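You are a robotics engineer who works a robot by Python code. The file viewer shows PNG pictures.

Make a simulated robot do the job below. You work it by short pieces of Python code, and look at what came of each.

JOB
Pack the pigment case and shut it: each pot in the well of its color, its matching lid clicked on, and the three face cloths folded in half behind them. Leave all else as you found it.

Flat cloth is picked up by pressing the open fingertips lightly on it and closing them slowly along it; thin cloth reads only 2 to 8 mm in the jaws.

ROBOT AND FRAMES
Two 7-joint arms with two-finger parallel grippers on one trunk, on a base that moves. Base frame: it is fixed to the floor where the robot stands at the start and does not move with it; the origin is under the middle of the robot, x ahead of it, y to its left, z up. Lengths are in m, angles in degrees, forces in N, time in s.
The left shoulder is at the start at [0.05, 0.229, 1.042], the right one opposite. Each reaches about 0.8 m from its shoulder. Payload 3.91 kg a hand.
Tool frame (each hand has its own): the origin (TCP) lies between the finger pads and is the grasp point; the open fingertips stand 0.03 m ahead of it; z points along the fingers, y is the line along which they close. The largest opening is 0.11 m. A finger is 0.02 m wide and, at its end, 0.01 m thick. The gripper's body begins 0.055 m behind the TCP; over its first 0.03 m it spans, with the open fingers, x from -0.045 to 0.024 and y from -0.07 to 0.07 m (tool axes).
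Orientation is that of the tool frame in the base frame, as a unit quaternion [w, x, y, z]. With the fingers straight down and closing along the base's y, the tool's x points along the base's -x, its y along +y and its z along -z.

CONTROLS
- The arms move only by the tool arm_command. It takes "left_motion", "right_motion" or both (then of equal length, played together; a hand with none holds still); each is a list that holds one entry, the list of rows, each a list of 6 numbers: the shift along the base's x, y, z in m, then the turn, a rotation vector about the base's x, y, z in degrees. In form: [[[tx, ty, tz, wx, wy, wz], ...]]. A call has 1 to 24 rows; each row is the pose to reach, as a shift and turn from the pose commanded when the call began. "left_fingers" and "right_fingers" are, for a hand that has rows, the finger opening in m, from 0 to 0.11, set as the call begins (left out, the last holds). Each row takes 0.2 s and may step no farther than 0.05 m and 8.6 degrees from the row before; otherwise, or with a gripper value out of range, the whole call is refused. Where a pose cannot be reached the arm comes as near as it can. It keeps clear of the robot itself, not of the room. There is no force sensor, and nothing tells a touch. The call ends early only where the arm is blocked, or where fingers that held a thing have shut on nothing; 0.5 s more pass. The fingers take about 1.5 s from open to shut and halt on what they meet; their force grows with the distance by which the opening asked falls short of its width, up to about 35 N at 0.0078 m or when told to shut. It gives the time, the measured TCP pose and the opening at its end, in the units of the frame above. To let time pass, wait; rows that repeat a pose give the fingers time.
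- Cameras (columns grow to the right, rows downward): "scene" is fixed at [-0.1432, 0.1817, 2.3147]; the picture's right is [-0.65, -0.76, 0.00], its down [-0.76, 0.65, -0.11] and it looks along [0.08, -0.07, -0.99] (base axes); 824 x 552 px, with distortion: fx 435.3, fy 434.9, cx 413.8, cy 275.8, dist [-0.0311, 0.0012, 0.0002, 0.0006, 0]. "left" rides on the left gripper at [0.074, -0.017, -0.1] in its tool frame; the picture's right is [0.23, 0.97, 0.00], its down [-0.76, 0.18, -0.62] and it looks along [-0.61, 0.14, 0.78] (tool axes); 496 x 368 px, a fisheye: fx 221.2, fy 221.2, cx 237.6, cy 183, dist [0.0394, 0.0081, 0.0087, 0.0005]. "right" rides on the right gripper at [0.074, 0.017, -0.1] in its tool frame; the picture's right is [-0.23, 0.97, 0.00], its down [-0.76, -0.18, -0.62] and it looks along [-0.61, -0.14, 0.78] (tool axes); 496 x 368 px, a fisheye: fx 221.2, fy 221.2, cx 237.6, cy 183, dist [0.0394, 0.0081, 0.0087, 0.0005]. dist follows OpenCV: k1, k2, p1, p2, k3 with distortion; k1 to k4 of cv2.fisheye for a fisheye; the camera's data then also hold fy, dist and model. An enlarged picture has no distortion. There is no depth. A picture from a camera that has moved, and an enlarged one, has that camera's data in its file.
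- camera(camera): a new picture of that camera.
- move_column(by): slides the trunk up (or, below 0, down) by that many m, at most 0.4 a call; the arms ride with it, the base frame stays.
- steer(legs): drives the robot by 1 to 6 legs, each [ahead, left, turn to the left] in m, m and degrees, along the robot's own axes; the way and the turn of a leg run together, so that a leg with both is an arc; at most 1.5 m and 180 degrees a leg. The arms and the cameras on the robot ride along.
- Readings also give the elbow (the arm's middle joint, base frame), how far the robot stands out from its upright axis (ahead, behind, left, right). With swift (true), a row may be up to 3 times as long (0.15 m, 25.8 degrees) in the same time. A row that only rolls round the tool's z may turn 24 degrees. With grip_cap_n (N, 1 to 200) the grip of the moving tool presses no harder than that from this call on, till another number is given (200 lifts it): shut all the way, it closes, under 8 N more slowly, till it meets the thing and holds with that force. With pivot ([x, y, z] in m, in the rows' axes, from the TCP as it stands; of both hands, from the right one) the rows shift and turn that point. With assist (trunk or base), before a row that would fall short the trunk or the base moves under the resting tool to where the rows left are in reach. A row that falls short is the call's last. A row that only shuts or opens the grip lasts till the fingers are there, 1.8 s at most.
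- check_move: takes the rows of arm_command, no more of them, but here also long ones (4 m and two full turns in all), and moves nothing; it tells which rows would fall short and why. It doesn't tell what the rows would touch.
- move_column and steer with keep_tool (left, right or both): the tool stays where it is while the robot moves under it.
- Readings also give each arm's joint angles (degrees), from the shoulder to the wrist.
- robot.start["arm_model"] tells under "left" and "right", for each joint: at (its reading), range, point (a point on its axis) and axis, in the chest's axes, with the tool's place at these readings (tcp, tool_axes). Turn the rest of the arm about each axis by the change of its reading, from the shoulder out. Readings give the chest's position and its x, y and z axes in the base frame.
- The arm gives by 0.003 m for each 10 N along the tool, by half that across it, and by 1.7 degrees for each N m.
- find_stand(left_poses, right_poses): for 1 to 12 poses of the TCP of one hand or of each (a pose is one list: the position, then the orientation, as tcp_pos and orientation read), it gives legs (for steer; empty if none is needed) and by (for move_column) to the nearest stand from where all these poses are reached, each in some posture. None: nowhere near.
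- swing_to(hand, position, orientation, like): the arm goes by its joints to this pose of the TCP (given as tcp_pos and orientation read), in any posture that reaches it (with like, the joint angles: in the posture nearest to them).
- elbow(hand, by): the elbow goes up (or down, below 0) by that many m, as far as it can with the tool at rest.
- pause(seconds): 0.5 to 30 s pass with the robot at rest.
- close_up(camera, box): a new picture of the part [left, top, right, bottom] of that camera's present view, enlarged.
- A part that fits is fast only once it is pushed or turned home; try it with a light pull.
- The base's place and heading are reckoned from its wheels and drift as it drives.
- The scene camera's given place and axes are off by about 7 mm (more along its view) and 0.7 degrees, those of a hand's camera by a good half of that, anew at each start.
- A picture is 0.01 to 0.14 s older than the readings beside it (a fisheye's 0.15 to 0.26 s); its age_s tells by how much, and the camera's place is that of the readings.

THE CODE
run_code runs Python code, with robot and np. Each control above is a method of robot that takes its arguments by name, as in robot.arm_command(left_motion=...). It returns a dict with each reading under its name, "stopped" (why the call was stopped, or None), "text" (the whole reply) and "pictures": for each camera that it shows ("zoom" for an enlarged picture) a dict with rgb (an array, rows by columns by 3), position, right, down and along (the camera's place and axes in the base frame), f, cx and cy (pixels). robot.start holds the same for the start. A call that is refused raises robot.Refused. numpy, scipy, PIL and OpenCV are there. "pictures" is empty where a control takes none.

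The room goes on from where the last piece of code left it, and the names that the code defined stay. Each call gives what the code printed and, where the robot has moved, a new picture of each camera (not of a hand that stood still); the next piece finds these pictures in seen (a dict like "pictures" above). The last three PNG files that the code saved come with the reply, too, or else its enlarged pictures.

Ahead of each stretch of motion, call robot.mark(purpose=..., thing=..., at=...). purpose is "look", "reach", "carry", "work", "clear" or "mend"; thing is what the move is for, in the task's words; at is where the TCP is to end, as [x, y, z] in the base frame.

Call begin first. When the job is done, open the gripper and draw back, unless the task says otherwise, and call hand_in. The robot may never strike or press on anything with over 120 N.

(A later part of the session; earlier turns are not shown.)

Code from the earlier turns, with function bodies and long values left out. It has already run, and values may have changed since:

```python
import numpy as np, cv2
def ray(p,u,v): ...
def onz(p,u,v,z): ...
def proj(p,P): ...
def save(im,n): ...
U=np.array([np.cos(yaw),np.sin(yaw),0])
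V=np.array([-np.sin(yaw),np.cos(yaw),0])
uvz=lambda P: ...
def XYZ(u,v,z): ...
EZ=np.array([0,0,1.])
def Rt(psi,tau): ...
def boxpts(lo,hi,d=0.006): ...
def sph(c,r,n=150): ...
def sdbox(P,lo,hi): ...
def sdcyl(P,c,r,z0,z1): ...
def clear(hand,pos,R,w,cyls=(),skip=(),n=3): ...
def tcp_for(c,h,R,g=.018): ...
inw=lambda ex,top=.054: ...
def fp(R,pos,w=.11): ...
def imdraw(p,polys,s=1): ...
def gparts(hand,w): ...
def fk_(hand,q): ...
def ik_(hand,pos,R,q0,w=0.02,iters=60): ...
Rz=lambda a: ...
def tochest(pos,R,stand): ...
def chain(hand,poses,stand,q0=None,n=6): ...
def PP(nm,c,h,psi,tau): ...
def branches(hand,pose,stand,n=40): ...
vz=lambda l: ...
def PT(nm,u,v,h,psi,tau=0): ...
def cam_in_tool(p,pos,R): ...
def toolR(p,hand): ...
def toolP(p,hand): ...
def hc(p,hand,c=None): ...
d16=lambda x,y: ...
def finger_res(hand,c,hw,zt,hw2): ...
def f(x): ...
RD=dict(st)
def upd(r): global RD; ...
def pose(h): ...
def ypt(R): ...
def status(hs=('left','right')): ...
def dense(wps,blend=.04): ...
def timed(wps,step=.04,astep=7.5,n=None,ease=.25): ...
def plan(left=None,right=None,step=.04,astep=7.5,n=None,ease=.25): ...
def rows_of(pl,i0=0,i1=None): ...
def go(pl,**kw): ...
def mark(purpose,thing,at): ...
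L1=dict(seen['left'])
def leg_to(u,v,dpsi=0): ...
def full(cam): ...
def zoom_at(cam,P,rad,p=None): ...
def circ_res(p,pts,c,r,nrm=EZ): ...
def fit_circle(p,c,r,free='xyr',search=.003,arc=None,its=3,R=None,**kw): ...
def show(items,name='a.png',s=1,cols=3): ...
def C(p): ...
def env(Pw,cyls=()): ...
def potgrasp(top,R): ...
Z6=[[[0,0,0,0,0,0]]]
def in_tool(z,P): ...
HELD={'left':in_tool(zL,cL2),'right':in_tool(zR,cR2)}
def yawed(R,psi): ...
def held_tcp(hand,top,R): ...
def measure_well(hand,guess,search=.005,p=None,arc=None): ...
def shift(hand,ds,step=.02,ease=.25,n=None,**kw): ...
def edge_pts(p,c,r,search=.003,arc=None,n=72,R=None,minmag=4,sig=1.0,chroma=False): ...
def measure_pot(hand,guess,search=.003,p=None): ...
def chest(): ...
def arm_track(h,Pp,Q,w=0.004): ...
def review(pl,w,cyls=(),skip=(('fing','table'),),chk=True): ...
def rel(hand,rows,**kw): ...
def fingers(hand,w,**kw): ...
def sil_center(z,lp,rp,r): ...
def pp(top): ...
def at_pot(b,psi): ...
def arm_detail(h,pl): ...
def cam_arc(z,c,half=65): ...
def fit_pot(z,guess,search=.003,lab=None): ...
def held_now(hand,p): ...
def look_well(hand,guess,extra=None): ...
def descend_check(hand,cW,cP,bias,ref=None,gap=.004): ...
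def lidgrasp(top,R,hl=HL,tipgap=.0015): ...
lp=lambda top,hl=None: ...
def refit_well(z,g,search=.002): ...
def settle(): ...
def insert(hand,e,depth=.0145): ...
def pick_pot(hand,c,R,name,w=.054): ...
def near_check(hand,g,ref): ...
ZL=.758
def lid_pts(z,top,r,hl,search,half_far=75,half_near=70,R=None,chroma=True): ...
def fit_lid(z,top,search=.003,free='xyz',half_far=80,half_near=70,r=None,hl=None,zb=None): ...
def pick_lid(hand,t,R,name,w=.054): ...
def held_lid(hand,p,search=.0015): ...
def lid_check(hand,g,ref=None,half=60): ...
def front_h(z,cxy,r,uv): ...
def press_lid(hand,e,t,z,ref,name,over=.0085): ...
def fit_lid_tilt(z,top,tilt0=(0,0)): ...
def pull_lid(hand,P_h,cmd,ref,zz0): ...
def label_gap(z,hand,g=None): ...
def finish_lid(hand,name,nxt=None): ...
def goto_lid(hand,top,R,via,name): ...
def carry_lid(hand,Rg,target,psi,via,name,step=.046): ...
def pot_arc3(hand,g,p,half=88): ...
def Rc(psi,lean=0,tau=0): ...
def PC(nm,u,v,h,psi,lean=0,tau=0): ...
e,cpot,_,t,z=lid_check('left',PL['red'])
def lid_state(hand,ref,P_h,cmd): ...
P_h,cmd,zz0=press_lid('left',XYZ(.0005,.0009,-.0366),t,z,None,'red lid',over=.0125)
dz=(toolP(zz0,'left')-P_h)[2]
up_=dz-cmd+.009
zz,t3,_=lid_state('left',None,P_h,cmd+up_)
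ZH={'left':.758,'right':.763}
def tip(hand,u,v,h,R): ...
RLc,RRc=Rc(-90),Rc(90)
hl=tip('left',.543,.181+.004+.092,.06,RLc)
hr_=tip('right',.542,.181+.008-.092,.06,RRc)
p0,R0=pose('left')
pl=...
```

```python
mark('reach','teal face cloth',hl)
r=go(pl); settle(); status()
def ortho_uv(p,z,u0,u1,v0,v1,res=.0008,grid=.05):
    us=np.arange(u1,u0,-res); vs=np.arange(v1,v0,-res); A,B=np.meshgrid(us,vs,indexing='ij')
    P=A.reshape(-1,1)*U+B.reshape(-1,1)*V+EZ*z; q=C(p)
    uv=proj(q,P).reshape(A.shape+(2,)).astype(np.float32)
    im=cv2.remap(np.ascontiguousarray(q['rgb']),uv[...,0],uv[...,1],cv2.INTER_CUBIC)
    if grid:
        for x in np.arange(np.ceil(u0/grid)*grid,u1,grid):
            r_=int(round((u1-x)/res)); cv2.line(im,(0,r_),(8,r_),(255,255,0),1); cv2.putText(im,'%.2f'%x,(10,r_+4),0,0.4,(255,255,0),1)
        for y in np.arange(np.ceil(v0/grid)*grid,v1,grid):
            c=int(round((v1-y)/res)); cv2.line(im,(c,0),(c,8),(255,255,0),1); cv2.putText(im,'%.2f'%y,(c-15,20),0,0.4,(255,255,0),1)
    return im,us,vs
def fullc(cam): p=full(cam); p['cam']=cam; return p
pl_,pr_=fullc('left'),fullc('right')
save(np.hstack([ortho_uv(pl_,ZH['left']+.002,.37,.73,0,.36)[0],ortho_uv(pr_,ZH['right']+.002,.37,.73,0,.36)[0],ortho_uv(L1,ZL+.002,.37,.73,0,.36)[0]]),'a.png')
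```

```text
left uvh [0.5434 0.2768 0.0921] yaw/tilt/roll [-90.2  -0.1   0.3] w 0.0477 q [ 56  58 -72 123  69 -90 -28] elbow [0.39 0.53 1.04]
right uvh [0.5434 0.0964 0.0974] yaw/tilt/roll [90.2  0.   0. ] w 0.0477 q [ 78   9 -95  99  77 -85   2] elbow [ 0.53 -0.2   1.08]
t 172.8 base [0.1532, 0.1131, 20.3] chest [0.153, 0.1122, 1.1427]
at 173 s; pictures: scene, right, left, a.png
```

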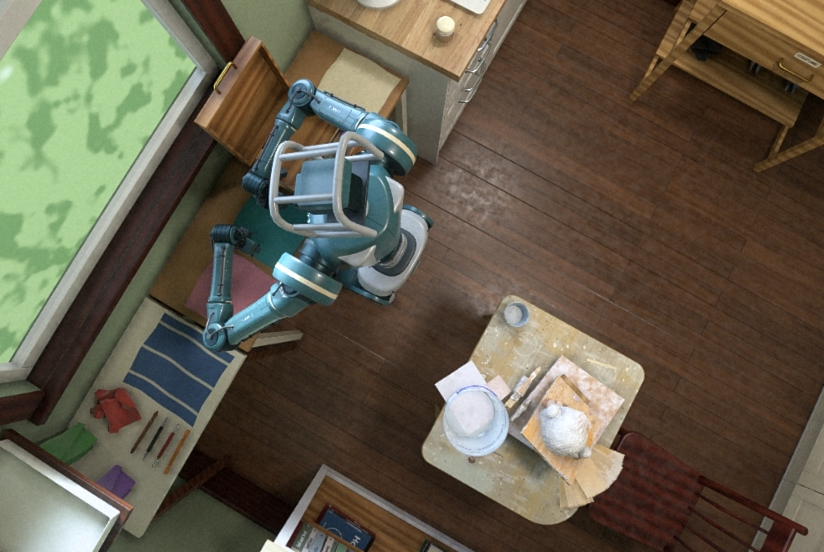

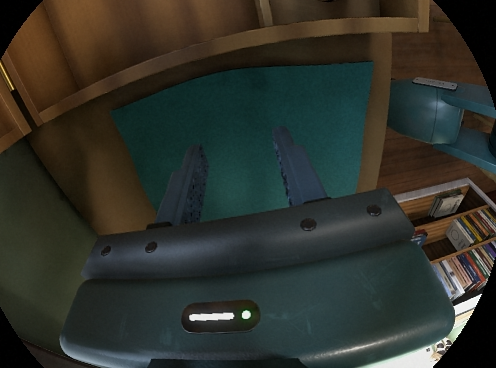

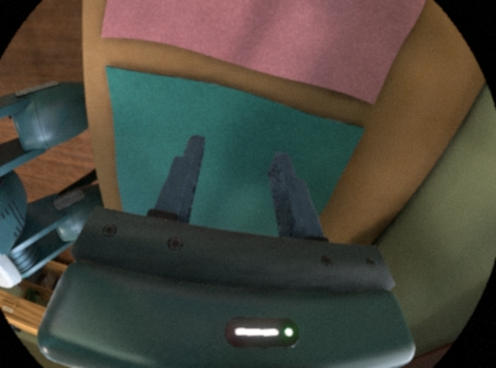

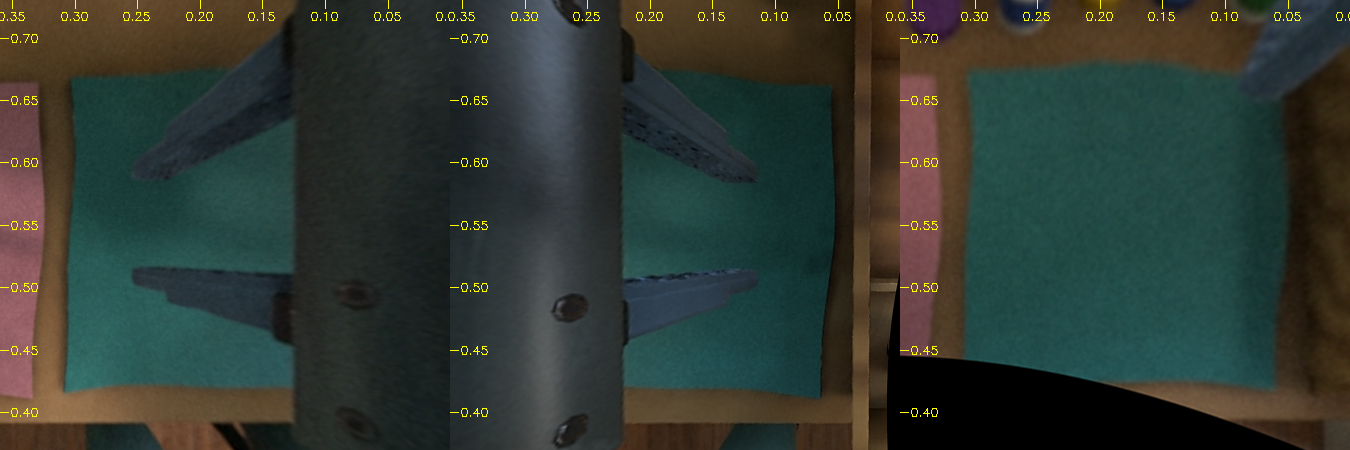

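```python
tl_=tip('left',.545,.271,.0005,RLc); tr_=tip('right',.539,.090,.0005,RRc)
mark('reach','teal face cloth',tl_)
pl=plan(left=[(tl_+EZ*.025,RLc,.015),(tl_,RLc)],right=[(tr_+EZ*.025,RRc,.015),(tr_,RRc)],step=.016,ease=.35)
r=go(pl); settle(); status()
print('short by',pose('left')[0][2]-tl_[2],pose('right')[0][2]-tr_[2])
def tipzoom(hand,rad=.05,p=None):
    p=p or fullc(hand); return zoom_at(hand,toolP(p,hand)+toolR(p,hand)[:,2]*.025,rad,p)
show([(tipzoom('left'),[]),(tipzoom('right'),[])],s=1.4)
```

```text
left uvh [0.5451 0.2715 0.0351] yaw/tilt/roll [-89.8  -0.3  -0.1] w 0.0477 q [ 50  54 -75 117  62 -84 -29] elbow [0.39 0.52 1.02]
right uvh [0.5384 0.0903 0.0397] yaw/tilt/roll [89.6  0.   0. ] w 0.0477 q [  73    9 -101   97   71  -79    2] elbow [ 0.53 -0.2   1.05]
t 174.8 base [0.1532, 0.1131, 20.3] chest [0.1522, 0.1118, 1.1417]
short by 0.0030000000000000027 0.0026000000000000467
at 175 s; pictures: scene, right, left, a.png
```

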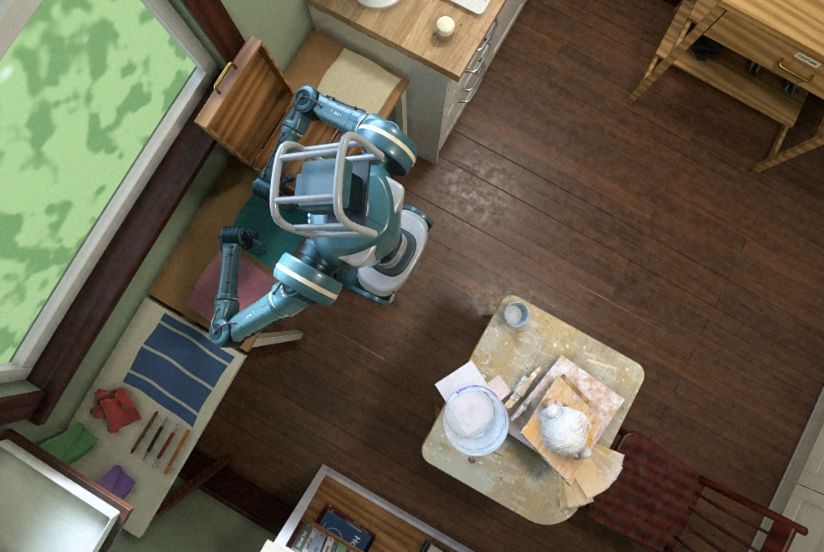

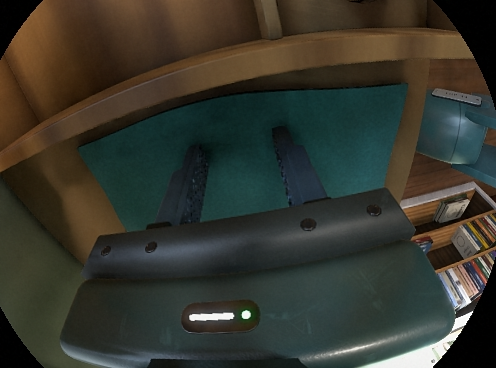

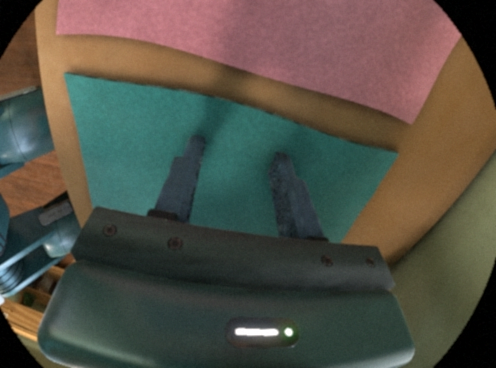

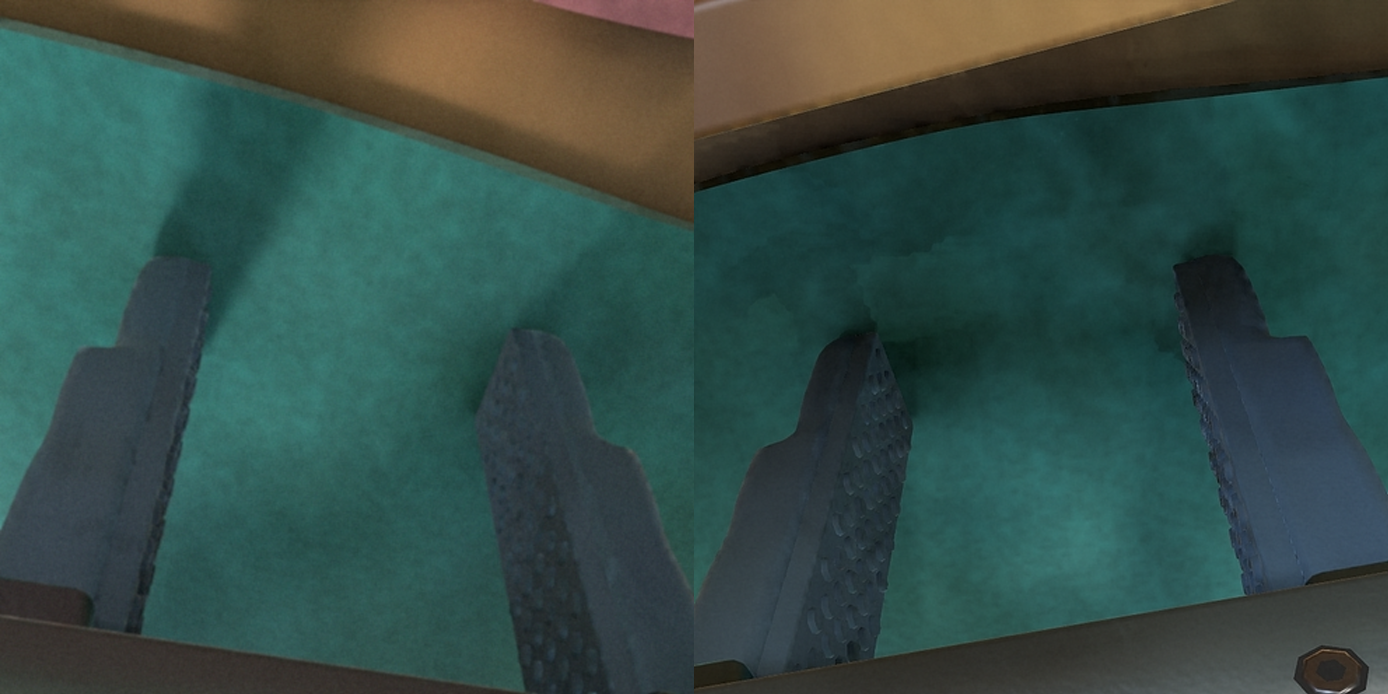

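```python
mark('work','teal face cloth',pose('left')[0])
r=upd(robot.arm_command(left_motion=Z6,right_motion=Z6,left_fingers=0,right_fingers=0,grip_cap_n=7.5)); print(RD['left_width'],RD['right_width'],RD['t'])
settle(); status()
show([(tipzoom('left',.07),[]),(tipzoom('right',.07),[])],s=1.4)
```

```text
0.0057 0.0134 180.9
left uvh [0.5453 0.2708 0.0353] yaw/tilt/roll [-89.9  -0.2   0. ] w 0.0057 q [ 50  54 -75 117  62 -84 -29] elbow [0.39 0.52 1.02]
right uvh [0.5389 0.0906 0.0398] yaw/tilt/roll [90.   0.2  0.1] w 0.0101 q [  73    9 -100   97   72  -79    1] elbow [ 0.53 -0.2   1.05]
t 181.5 base [0.1532, 0.1131, 20.3] chest [0.1523, 0.1119, 1.1416]
at 182 s; pictures: scene, right, left, a.png
```

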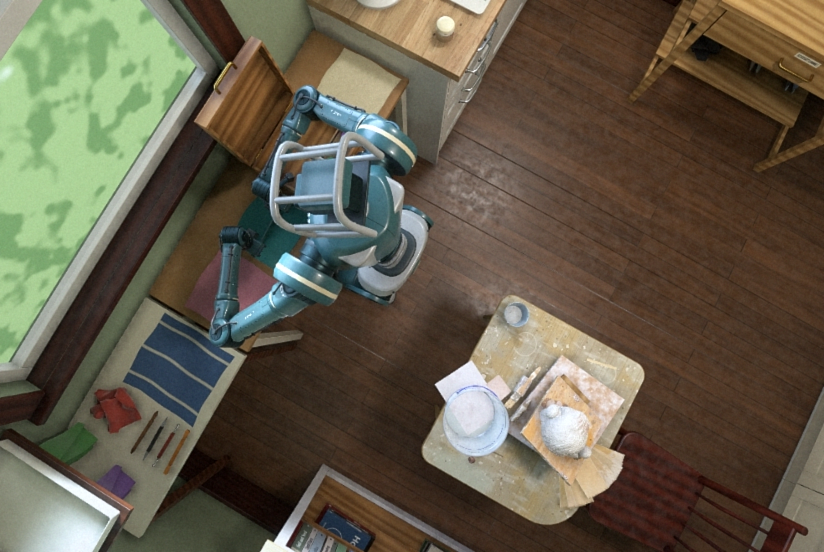

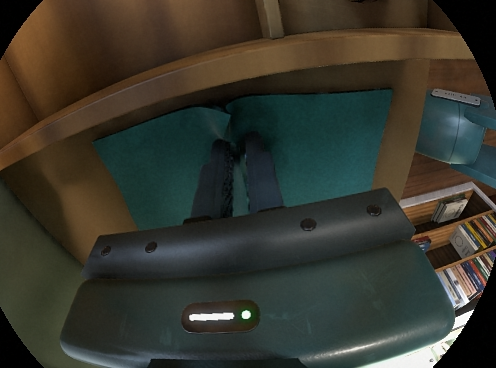

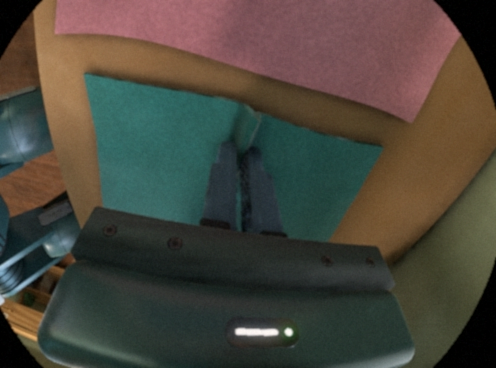

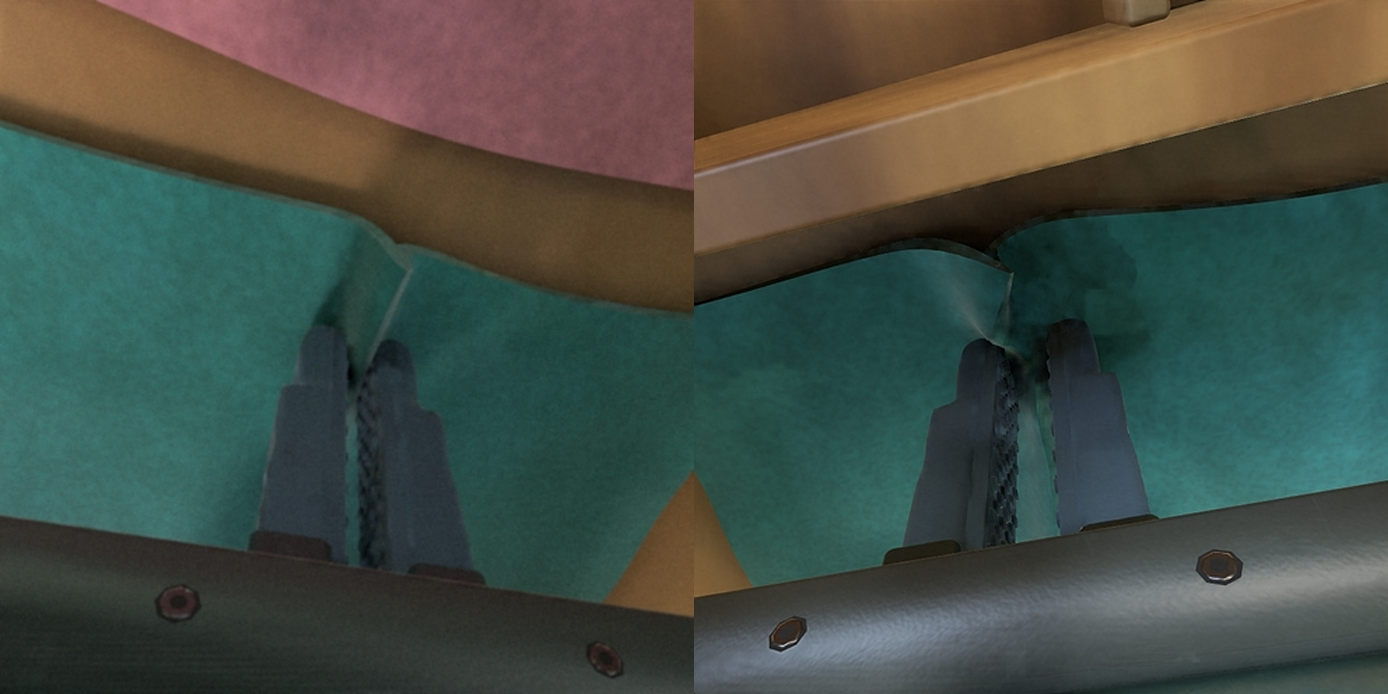

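```python
r=upd(robot.arm_command(left_motion=Z6,right_motion=Z6,left_fingers=0,right_fingers=0,grip_cap_n=25)); print(RD['left_width'],RD['right_width'],RD['t'])
def setcmd(**kw):
    for h,p in kw.items(): RD[h+'_tcp_pos']=list(p)
setcmd(left=tl_,right=tr_)
GRIP={'left':np.array([.545,.271]),'right':np.array([.539,.090])}
def pair(u,dv,h,lean,b=.04,du_r=-.003,spread=0):
    return ((tip('left',u,GRIP['left'][1]+dv+spread,h,Rc(-90,lean)),Rc(-90,lean),b),(tip('right',u+du_r,GRIP['right'][1]+dv-spread,h,Rc(90,lean)),Rc(90,lean),b))
def plan2(ws,**kw): return plan(left=[w[0] for w in ws],right=[w[1] for w in ws],**kw)
DV=-.305
pl=plan2([pair(.545,0,.13,0,.04,-.006),pair(.56,-.03,.205,3,.05),pair(.62,DV+.02,.205,10,.05),pair(.635,DV,.15,12)],step=.036)
review(pl,.006)
print(np.round([uvz(a-b) for a,b in zip(pl['left'][1],pl['right'][1])],3)[::3])
show([(tipzoom('left',.07),[]),(tipzoom('right',.07),[])],s=1.4)
```

```text
0.0051 0.0051 182.6
left 19 rows; hand [((0.0429, 'body', 'lid'), 18), ((0.044, 'body', 'lid'), 17)] | arm (0.087, 'lid', 23, np.float64(0.0), [0.54, 0.26, 1.14]) min joint margin 13 max err 0.0 q end [ 90   0 -93  85  78 -86  -5]
right 19 rows; hand [((0.0445, 'body', 'lside'), 0), ((0.0465, 'body', 'lid'), 18)] | arm (0.09, 'lid', 28, np.float64(0.0), [0.39, -0.44, 1.14]) min joint margin 22 max err 0.0 q end [ 91  63 -93 116  79 -80 -36]
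every row is in reach
[[ 0.006  0.181 -0.005]
 [ 0.006  0.181 -0.005]
 [ 0.005  0.181 -0.005]
 [ 0.003  0.181 -0.005]
 [ 0.003  0.181 -0.005]
 [ 0.003  0.181 -0.005]
 [ 0.003  0.181 -0.005]]
at 183 s; pictures: scene, right, a.png
```

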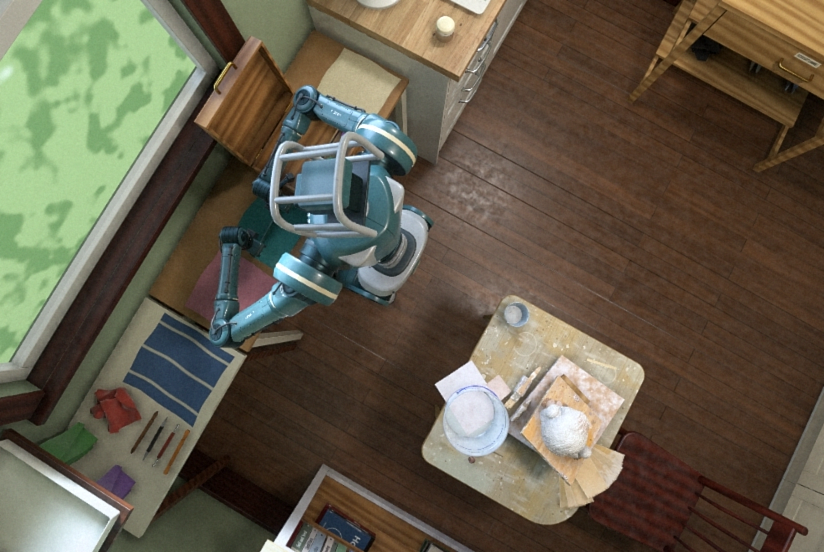

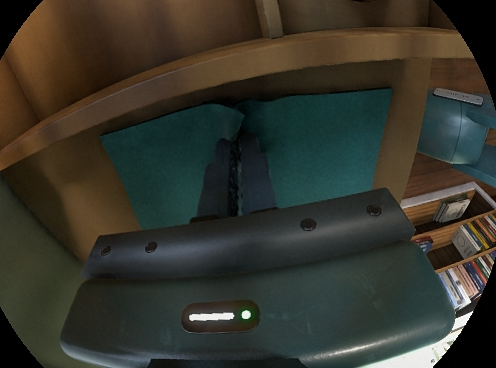

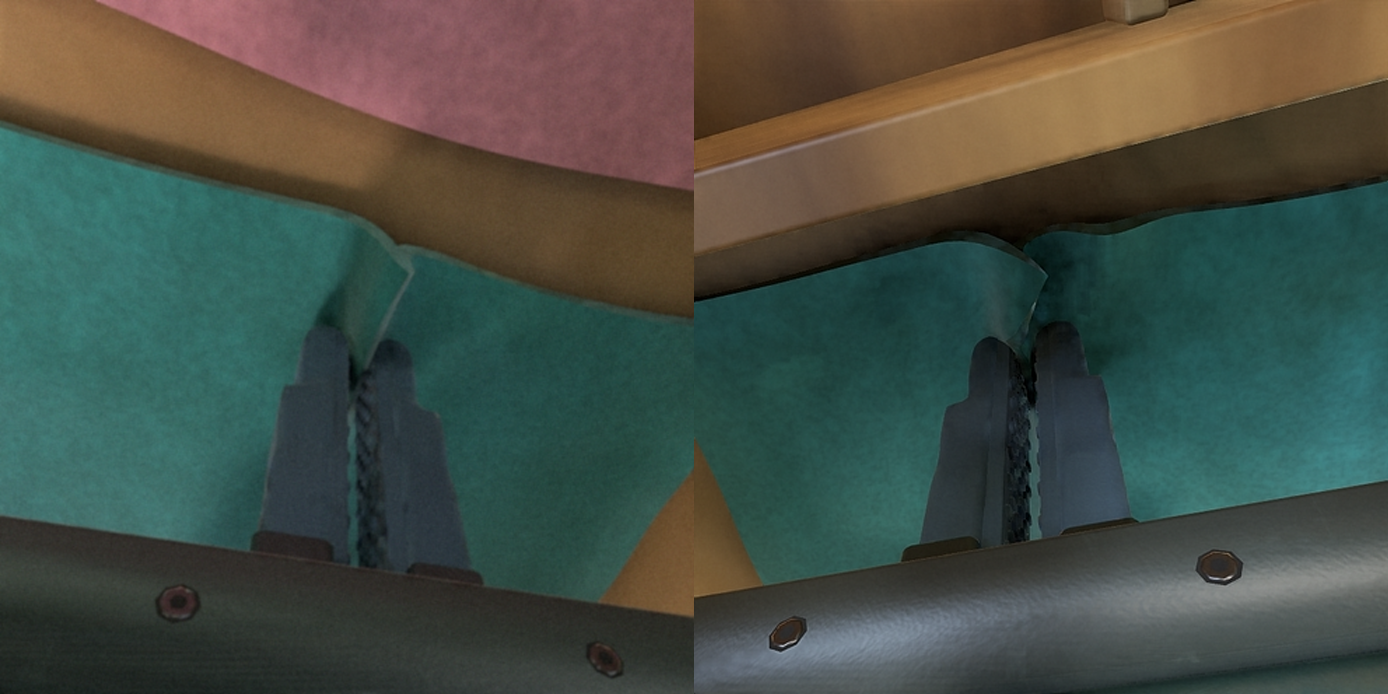

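```python
pl=plan2([pair(.547,0,.15,0,.03,-.005),pair(.555,-.01,.195,3)],step=.03)
mark('work','teal face cloth',pl['left'][1][-1])
r=go(pl); settle(); status()
def hangzoom(hand,p=None):
    p=p or fullc(hand); return zoom_at(hand,toolP(p,hand)+toolR(p,hand)[:,2]*.03-EZ*.05,.085,p)
show([(hangzoom('left'),[]),(hangzoom('right'),[])],s=1.4)
```

```text
left uvh [0.5529 0.2602 0.2269] yaw/tilt/roll [-90.   -0.3   2.7] w 0.0048 q [  76   55  -67  126   87 -104  -21] elbow [0.42 0.52 1.1 ]
right uvh [0.5499 0.0802 0.2314] yaw/tilt/roll [90.1 -0.1 -2.6] w 0.0048 q [ 91  12 -84 105  90 -96   3] elbow [ 0.54 -0.22  1.15]
t 185.5 base [0.1532, 0.1131, 20.3] chest [0.153, 0.1125, 1.1397]
at 186 s; pictures: scene, right, left, a.png
```

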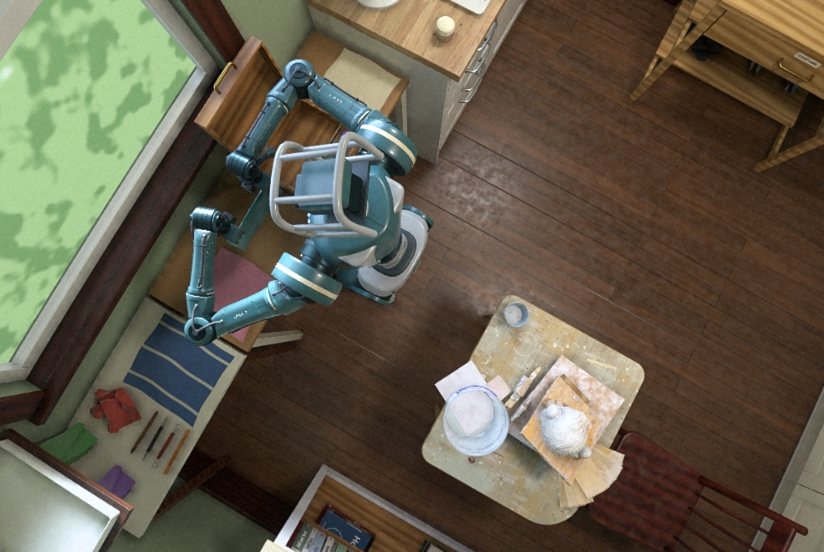

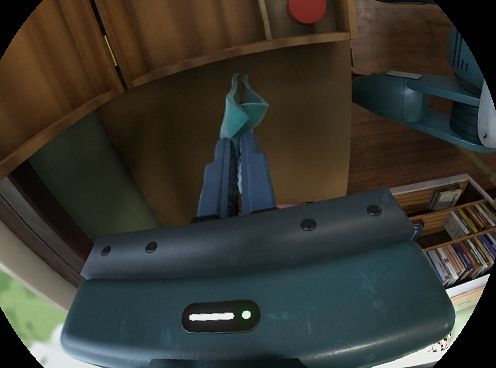

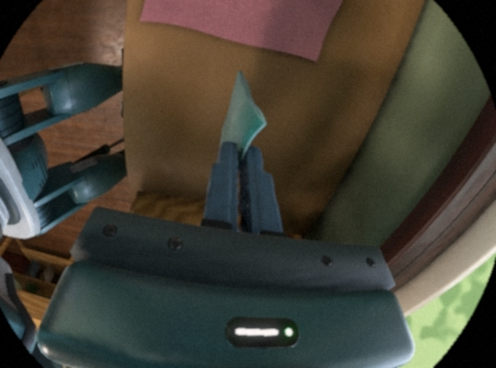

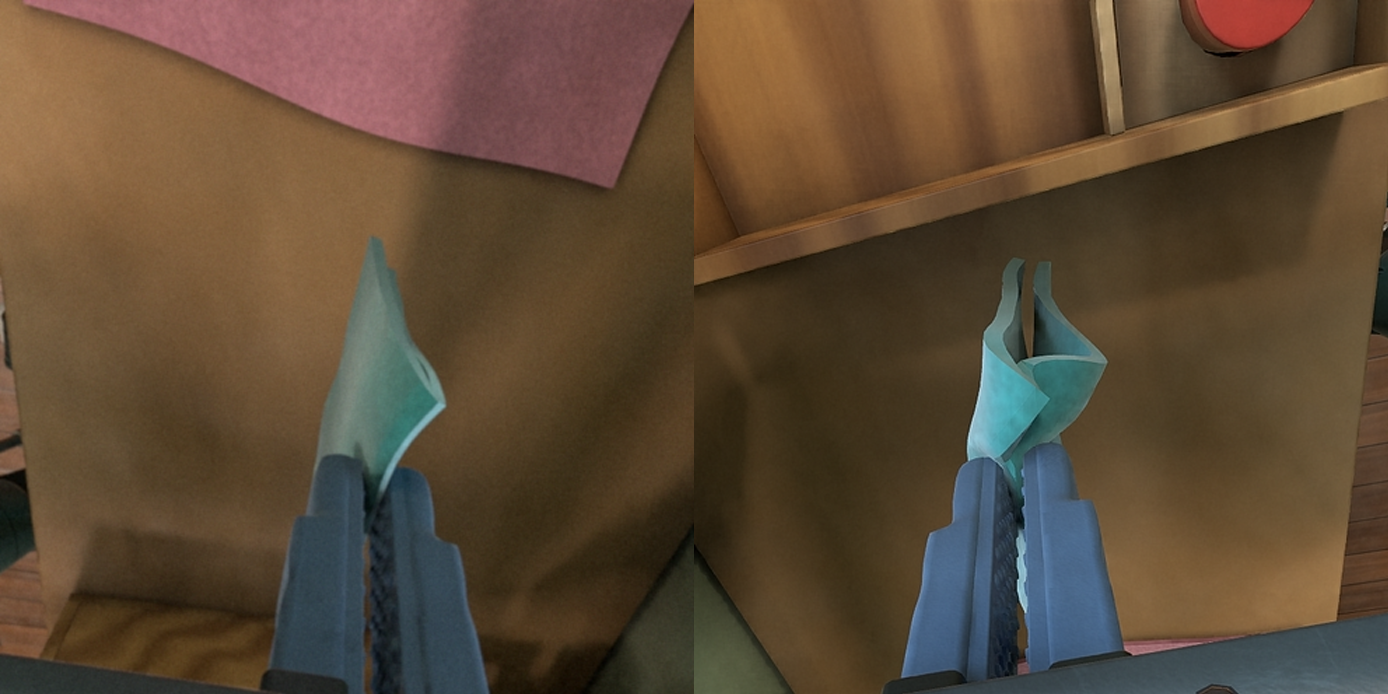

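```python
ps=fullc('scene'); zs1=zoom_at('scene',XYZ(.553,.18,.758+.14),.14,ps)
tipL=pose('left')[0]+pose('left')[1][:,2]*.03
show([(zs1,[(np.array([tipL]),(255,0,0)),(np.array([tipL-EZ*.104+V*.033,tipL-EZ*.104-V*.2]),(255,255,0))])],s=1.6)
for hand,uv,dv in (('left',(375/1.4,238/1.4),.033),('right',((1016-694)/1.4,258/1.4),-.030),('right',((1044-694)/1.4,262/1.4),-.030)):
    z=hangzoom(hand); tp=toolP(z,hand)+toolR(z,hand)[:,2]*.03; o,d=ray(C(z),*uv); X=o+d*((tp@V+dv)-o@V)/(d@V); print(hand,uvz(X-tp))
```

```text
left [ 0.0026  0.033  -0.1364]
right [-0.0014 -0.03   -0.1117]
right [-0.0118 -0.03   -0.0933]
at 186 s; pictures: a.png
```

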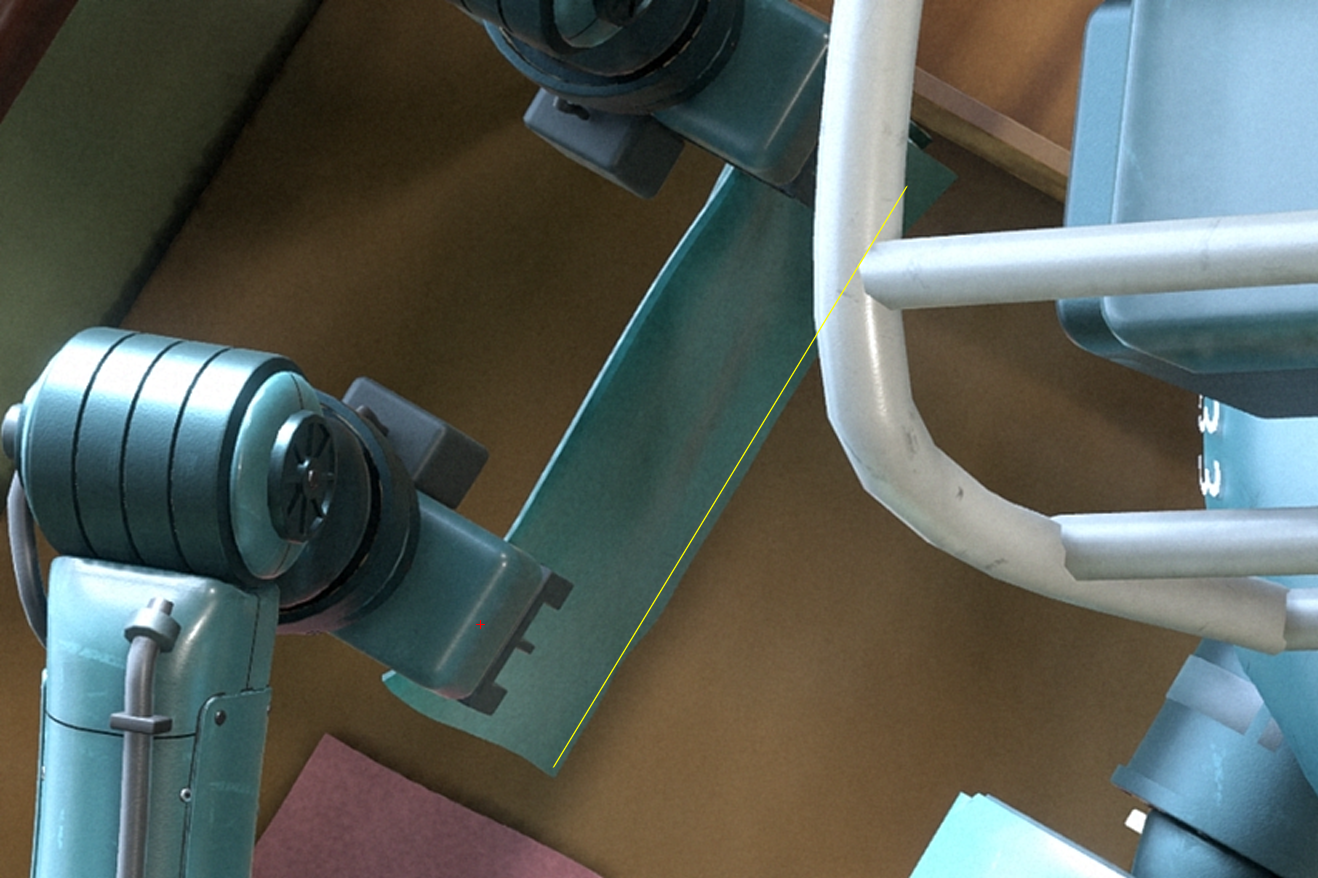

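```python
pl=plan2([pair(.59,-.12,.205,7,.08),pair(.64,DV,.195,12,.035),pair(.661,DV,.128,12)],step=.034)
review(pl,.006,chk=False)
mark('carry','teal face cloth',pl['left'][1][-1])
r=go(pl); upd(robot.pause(seconds=0.8)); status()
show([(hangzoom('left'),[]),(hangzoom('right'),[])],s=1.4)
```

```text
left 15 rows; hand [((0.0146, 'body', 'lid'), 14), ((0.0164, 'body', 'lid'), 13)] | arm (0.058, 'lid', 22, np.float64(0.0), [0.54, 0.26, 1.13]) min joint margin 12 max err 0.0 q end [ 88  -1 -95  78  77 -83  -9]
right 15 rows; hand [((0.0182, 'body', 'lid'), 14), ((0.0199, 'body', 'lid'), 13)] | arm (0.062, 'lid', 34, np.float64(0.0), [0.41, -0.43, 1.13]) min joint margin 20 max err 0.0 q end [ 88  60 -94 110  78 -77 -38]
left uvh [ 0.655  -0.0336  0.1587] yaw/tilt/roll [-89.9   0.2  11.9] w 0.0046 q [ 81  -1 -87  78  69 -89 -11] elbow [0.54 0.26 1.1 ]
right uvh [ 0.652  -0.215   0.1639] yaw/tilt/roll [ 89.6   0.1 -11.9] w 0.0046 q [ 81  59 -86 110  75 -81 -39] elbow [ 0.41 -0.43  1.12]
t 190.6 base [0.1532, 0.1131, 20.3] chest [0.1529, 0.1123, 1.1421]
at 191 s; pictures: scene, right, left, a.png
```

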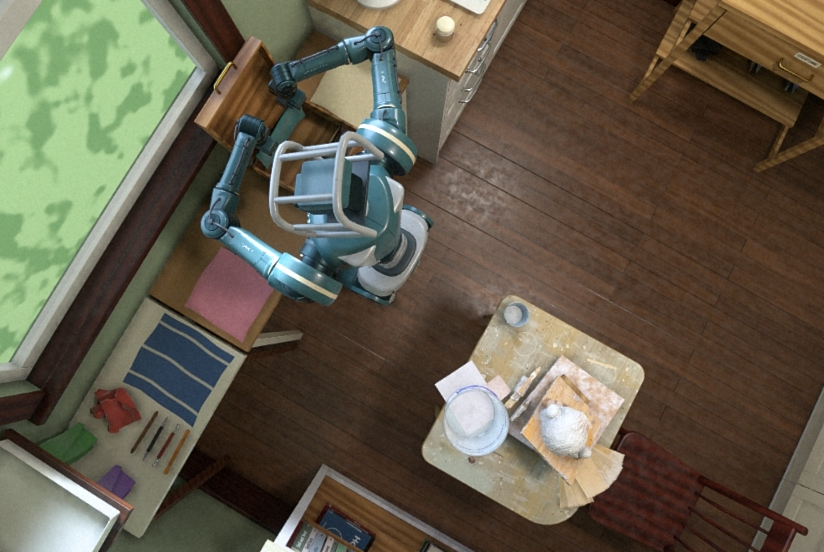

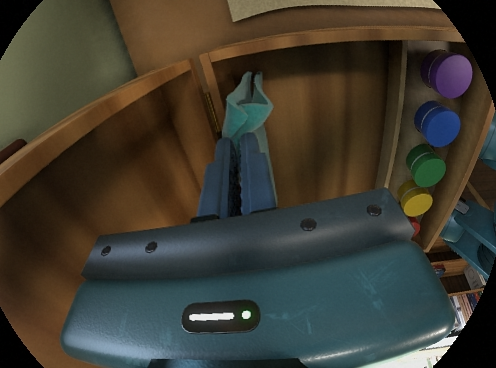

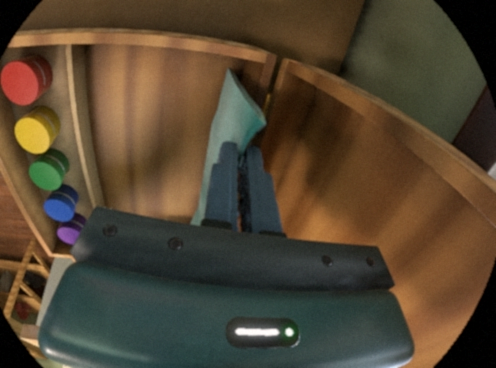

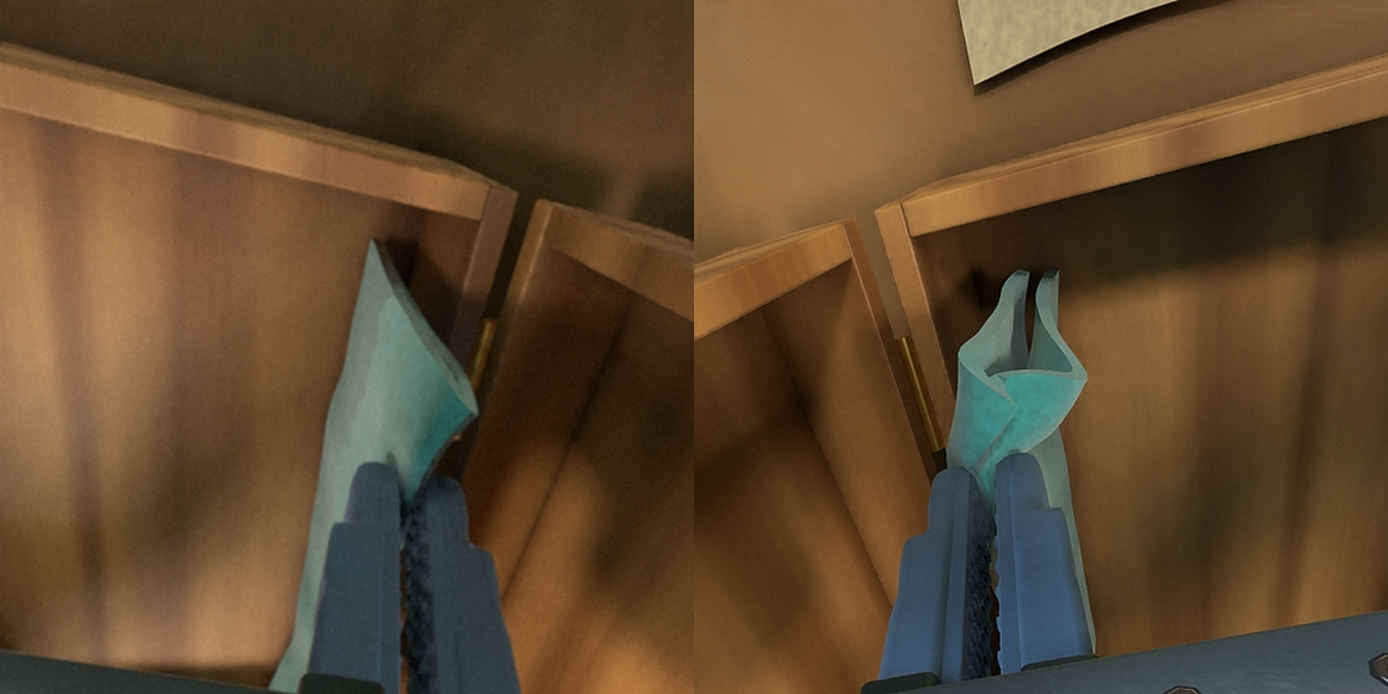

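```python
for hand,uv in (('left',(374,240)),('right',(1020-694,272)),('right',(1050-694,272))):
    z=hangzoom(hand); print(hand,uvz(onz(C(z),uv[0]/1.4,uv[1]/1.4,ZH[hand]+.02)))
for hand,uv in (('left',(481,220)),('right',(910-694,236))):
    z=hangzoom(hand); print('inner corner',hand,uvz(onz(C(z),uv[0]/1.4,uv[1]/1.4,ZH[hand]+.066)))
def lay_plan(h0,u0=.661,uend=.560):
    ws=[pair(u0-.002,DV,h0+.106,13,.008),pair(u0-.02,DV,h0+.093,16,.02),pair(u0-.05,DV,h0+.068,21,.02),pair(u0-.08,DV,h0+.040,26,.02),pair(uend,DV,h0+.018,28)]
    return plan2(ws,step=.016,astep=4)
pl=lay_plan(.006)
lidc=[((.459,v),.0215,0,.055) for v in (-.014,-.07,-.127,-.183,-.24)]
review(pl,.02,lidc,skip=[('fing','table'),('fing','floor')],chk=False)
```

```text
left [0.6645 0.0022 0.778 ]
right [ 0.6613 -0.2434  0.783 ]
right [ 0.6506 -0.2412  0.783 ]
inner corner left [0.6838 0.0212 0.824 ]
inner corner right [ 0.6816 -0.268   0.829 ]
left 13 rows; hand [((0.0113, 'fing', 'div'), 12), ((0.0137, 'fing', 'div'), 11)] | arm (0.059, 'lid', 22, np.float64(0.0), [0.54, 0.26, 1.1]) min joint margin 21 max err 0.0 q end [  73   -2 -107  100   43  -88   21]
right 13 rows; hand [((0.0112, 'fing', 'div'), 12), ((0.0135, 'fing', 'div'), 11)] | arm (0.062, 'lid', 34, np.float64(0.0), [0.41, -0.43, 1.12]) min joint margin 10 max err 0.0 q end [ 56  73 -92 134  29 -64 -13]
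at 191 s; pictures: 474_zoom.png, 476_zoom.png, 478_zoom.png
```

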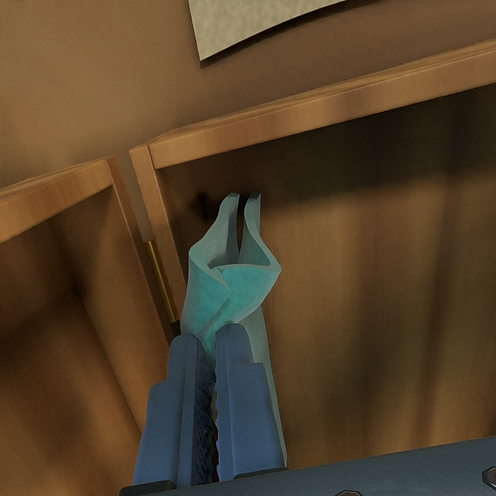

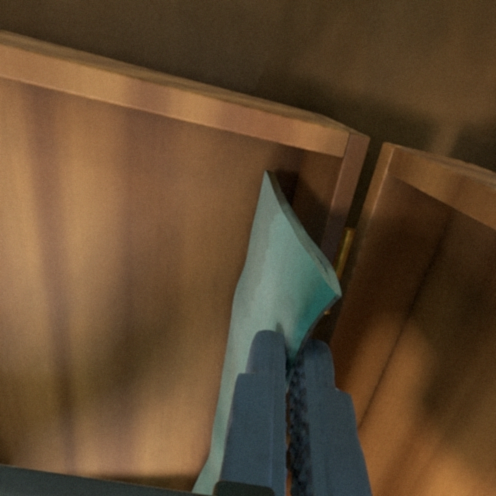

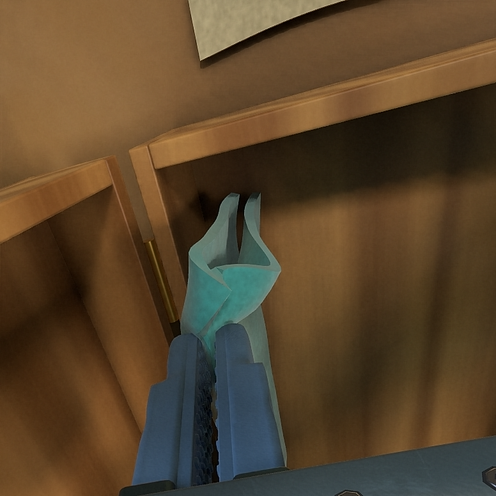

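```python
mark('carry','teal face cloth',pl['left'][1][-1])
r=go(pl); settle(); status()
def layzoom(hand,p=None):
    p=p or fullc(hand); return zoom_at(hand,XYZ(.595,(toolP(p,hand)@V),ZH[hand]+.015),.085,p)
show([(layzoom('left'),[]),(layzoom('right'),[])],s=1.4)
```

```text
left uvh [ 0.5458 -0.0337  0.0522] yaw/tilt/roll [-90.2  -0.1  27.9] w 0.0046 q [  71   -2 -105  100   42  -88   19] elbow [0.52 0.25 1.04]
right uvh [ 0.542  -0.2149  0.0567] yaw/tilt/roll [ 90.4  -0.1 -28.1] w 0.0046 q [ 61  73 -98 134  29 -63 -12] elbow [ 0.33 -0.47  1.09]
t 194.4 base [0.1532, 0.113, 20.3] chest [0.1529, 0.1123, 1.142]
at 195 s; pictures: scene, right, left, a.png
```

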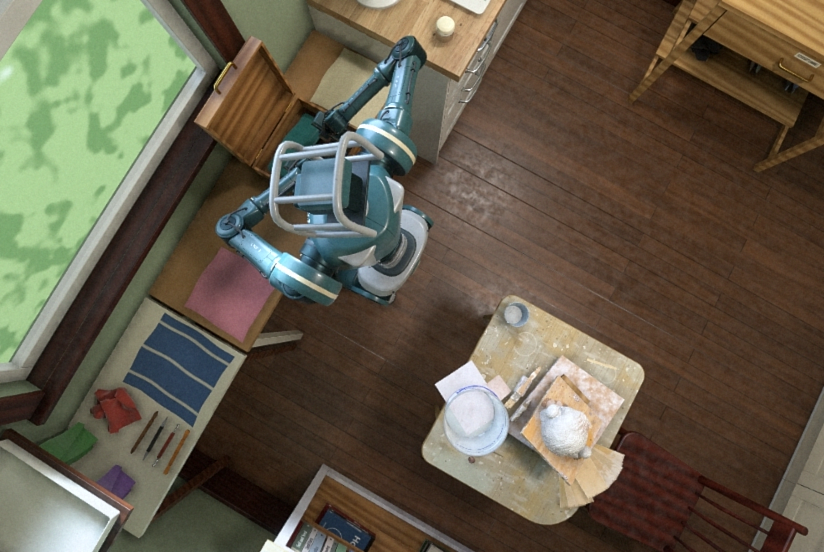

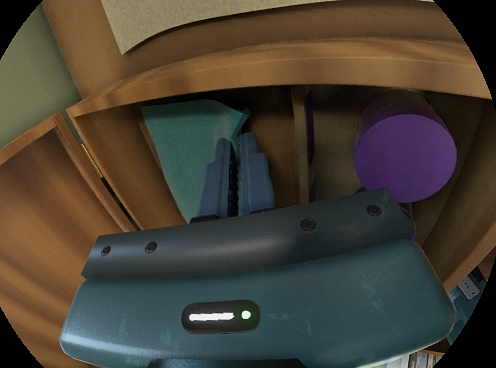

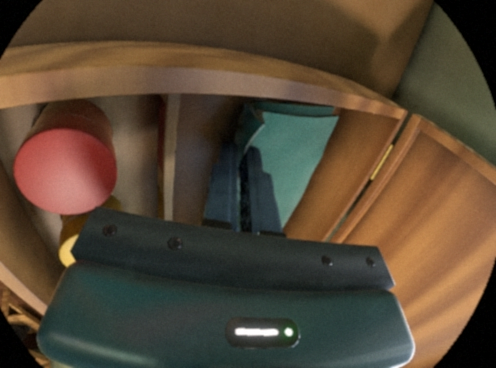

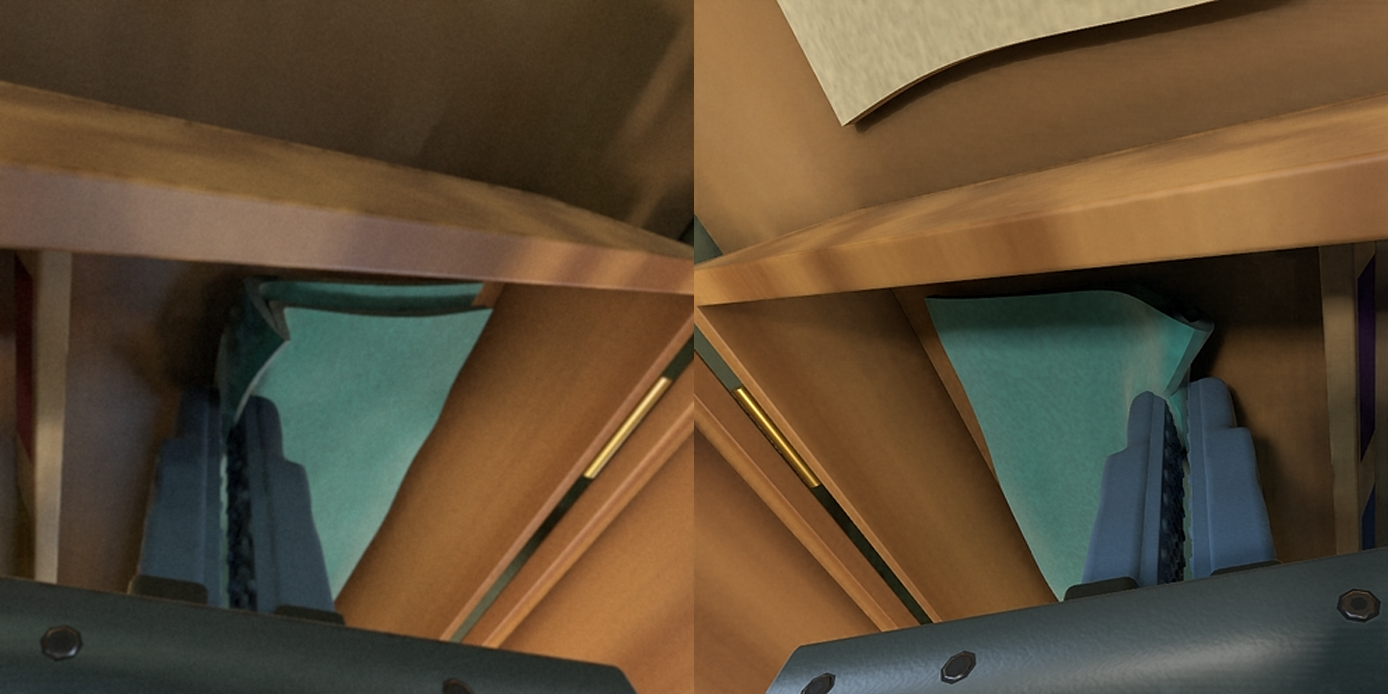

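```python
d=-U*.007; rows=[[list(np.r_[d*.6,0,0,0]),list(np.r_[d,0,0,0])]]
r=upd(robot.arm_command(left_motion=rows,right_motion=rows))
mark('clear','teal face cloth',pose('left')[0]+EZ*.12)
r=upd(robot.arm_command(left_motion=Z6,right_motion=Z6,left_fingers=.017,right_fingers=.017)); print(RD['left_width'],RD['right_width'])
(pL,RL0),(pR,RR0)=pose('left'),pose('right')
pl=plan(left=[(pL-RL0[:,2]*.04,RL0,.02),(tip('left',.535,-.03,.125,Rc(-90,10)),Rc(-90,10))],right=[(pR-RR0[:,2]*.04,RR0,.02),(tip('right',.533,-.215,.125,Rc(90,10)),Rc(90,10))],step=.025)
review(pl,.017,lidc,skip=[('fing','table'),('fing','floor')],chk=False)
r=go(pl); settle(); status()
show([(layzoom('left'),[]),(layzoom('right'),[])],s=1.4)
```

```text
0.0167 0.0165
left 6 rows; hand [((0.0073, 'fing', 'div'), 0), ((0.0117, 'fing', 'div'), 1)] | arm (0.106, 'front', 21, np.float64(0.0), [0.52, 0.25, 1.04]) min joint margin 21 max err 0.0 q end [ 81   1 -90 103  71 -94  11]
right 6 rows; hand [((0.0108, 'fing', 'div'), 0), ((0.0125, 'fing', 'div'), 1)] | arm (0.111, 'front', 8, np.float64(0.0), [0.32, -0.47, 1.09]) min joint margin 2 max err 0.0 q end [ 76  74 -83 136  73 -83 -28]
left uvh [ 0.5307 -0.0303  0.1557] yaw/tilt/roll [-90.   -0.1  10. ] w 0.0167 q [ 77   1 -87 103  68 -97  10] elbow [0.53 0.27 1.07]
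right uvh [ 0.5278 -0.2155  0.1613] yaw/tilt/roll [ 89.9  -0.1 -10.3] w 0.0167 q [ 77  74 -85 136  73 -83 -28] elbow [ 0.33 -0.47  1.12]
t 198.4 base [0.1532, 0.1131, 20.3] chest [0.1529, 0.1123, 1.1424]
at 198 s; pictures: scene, right, left, a.png
```

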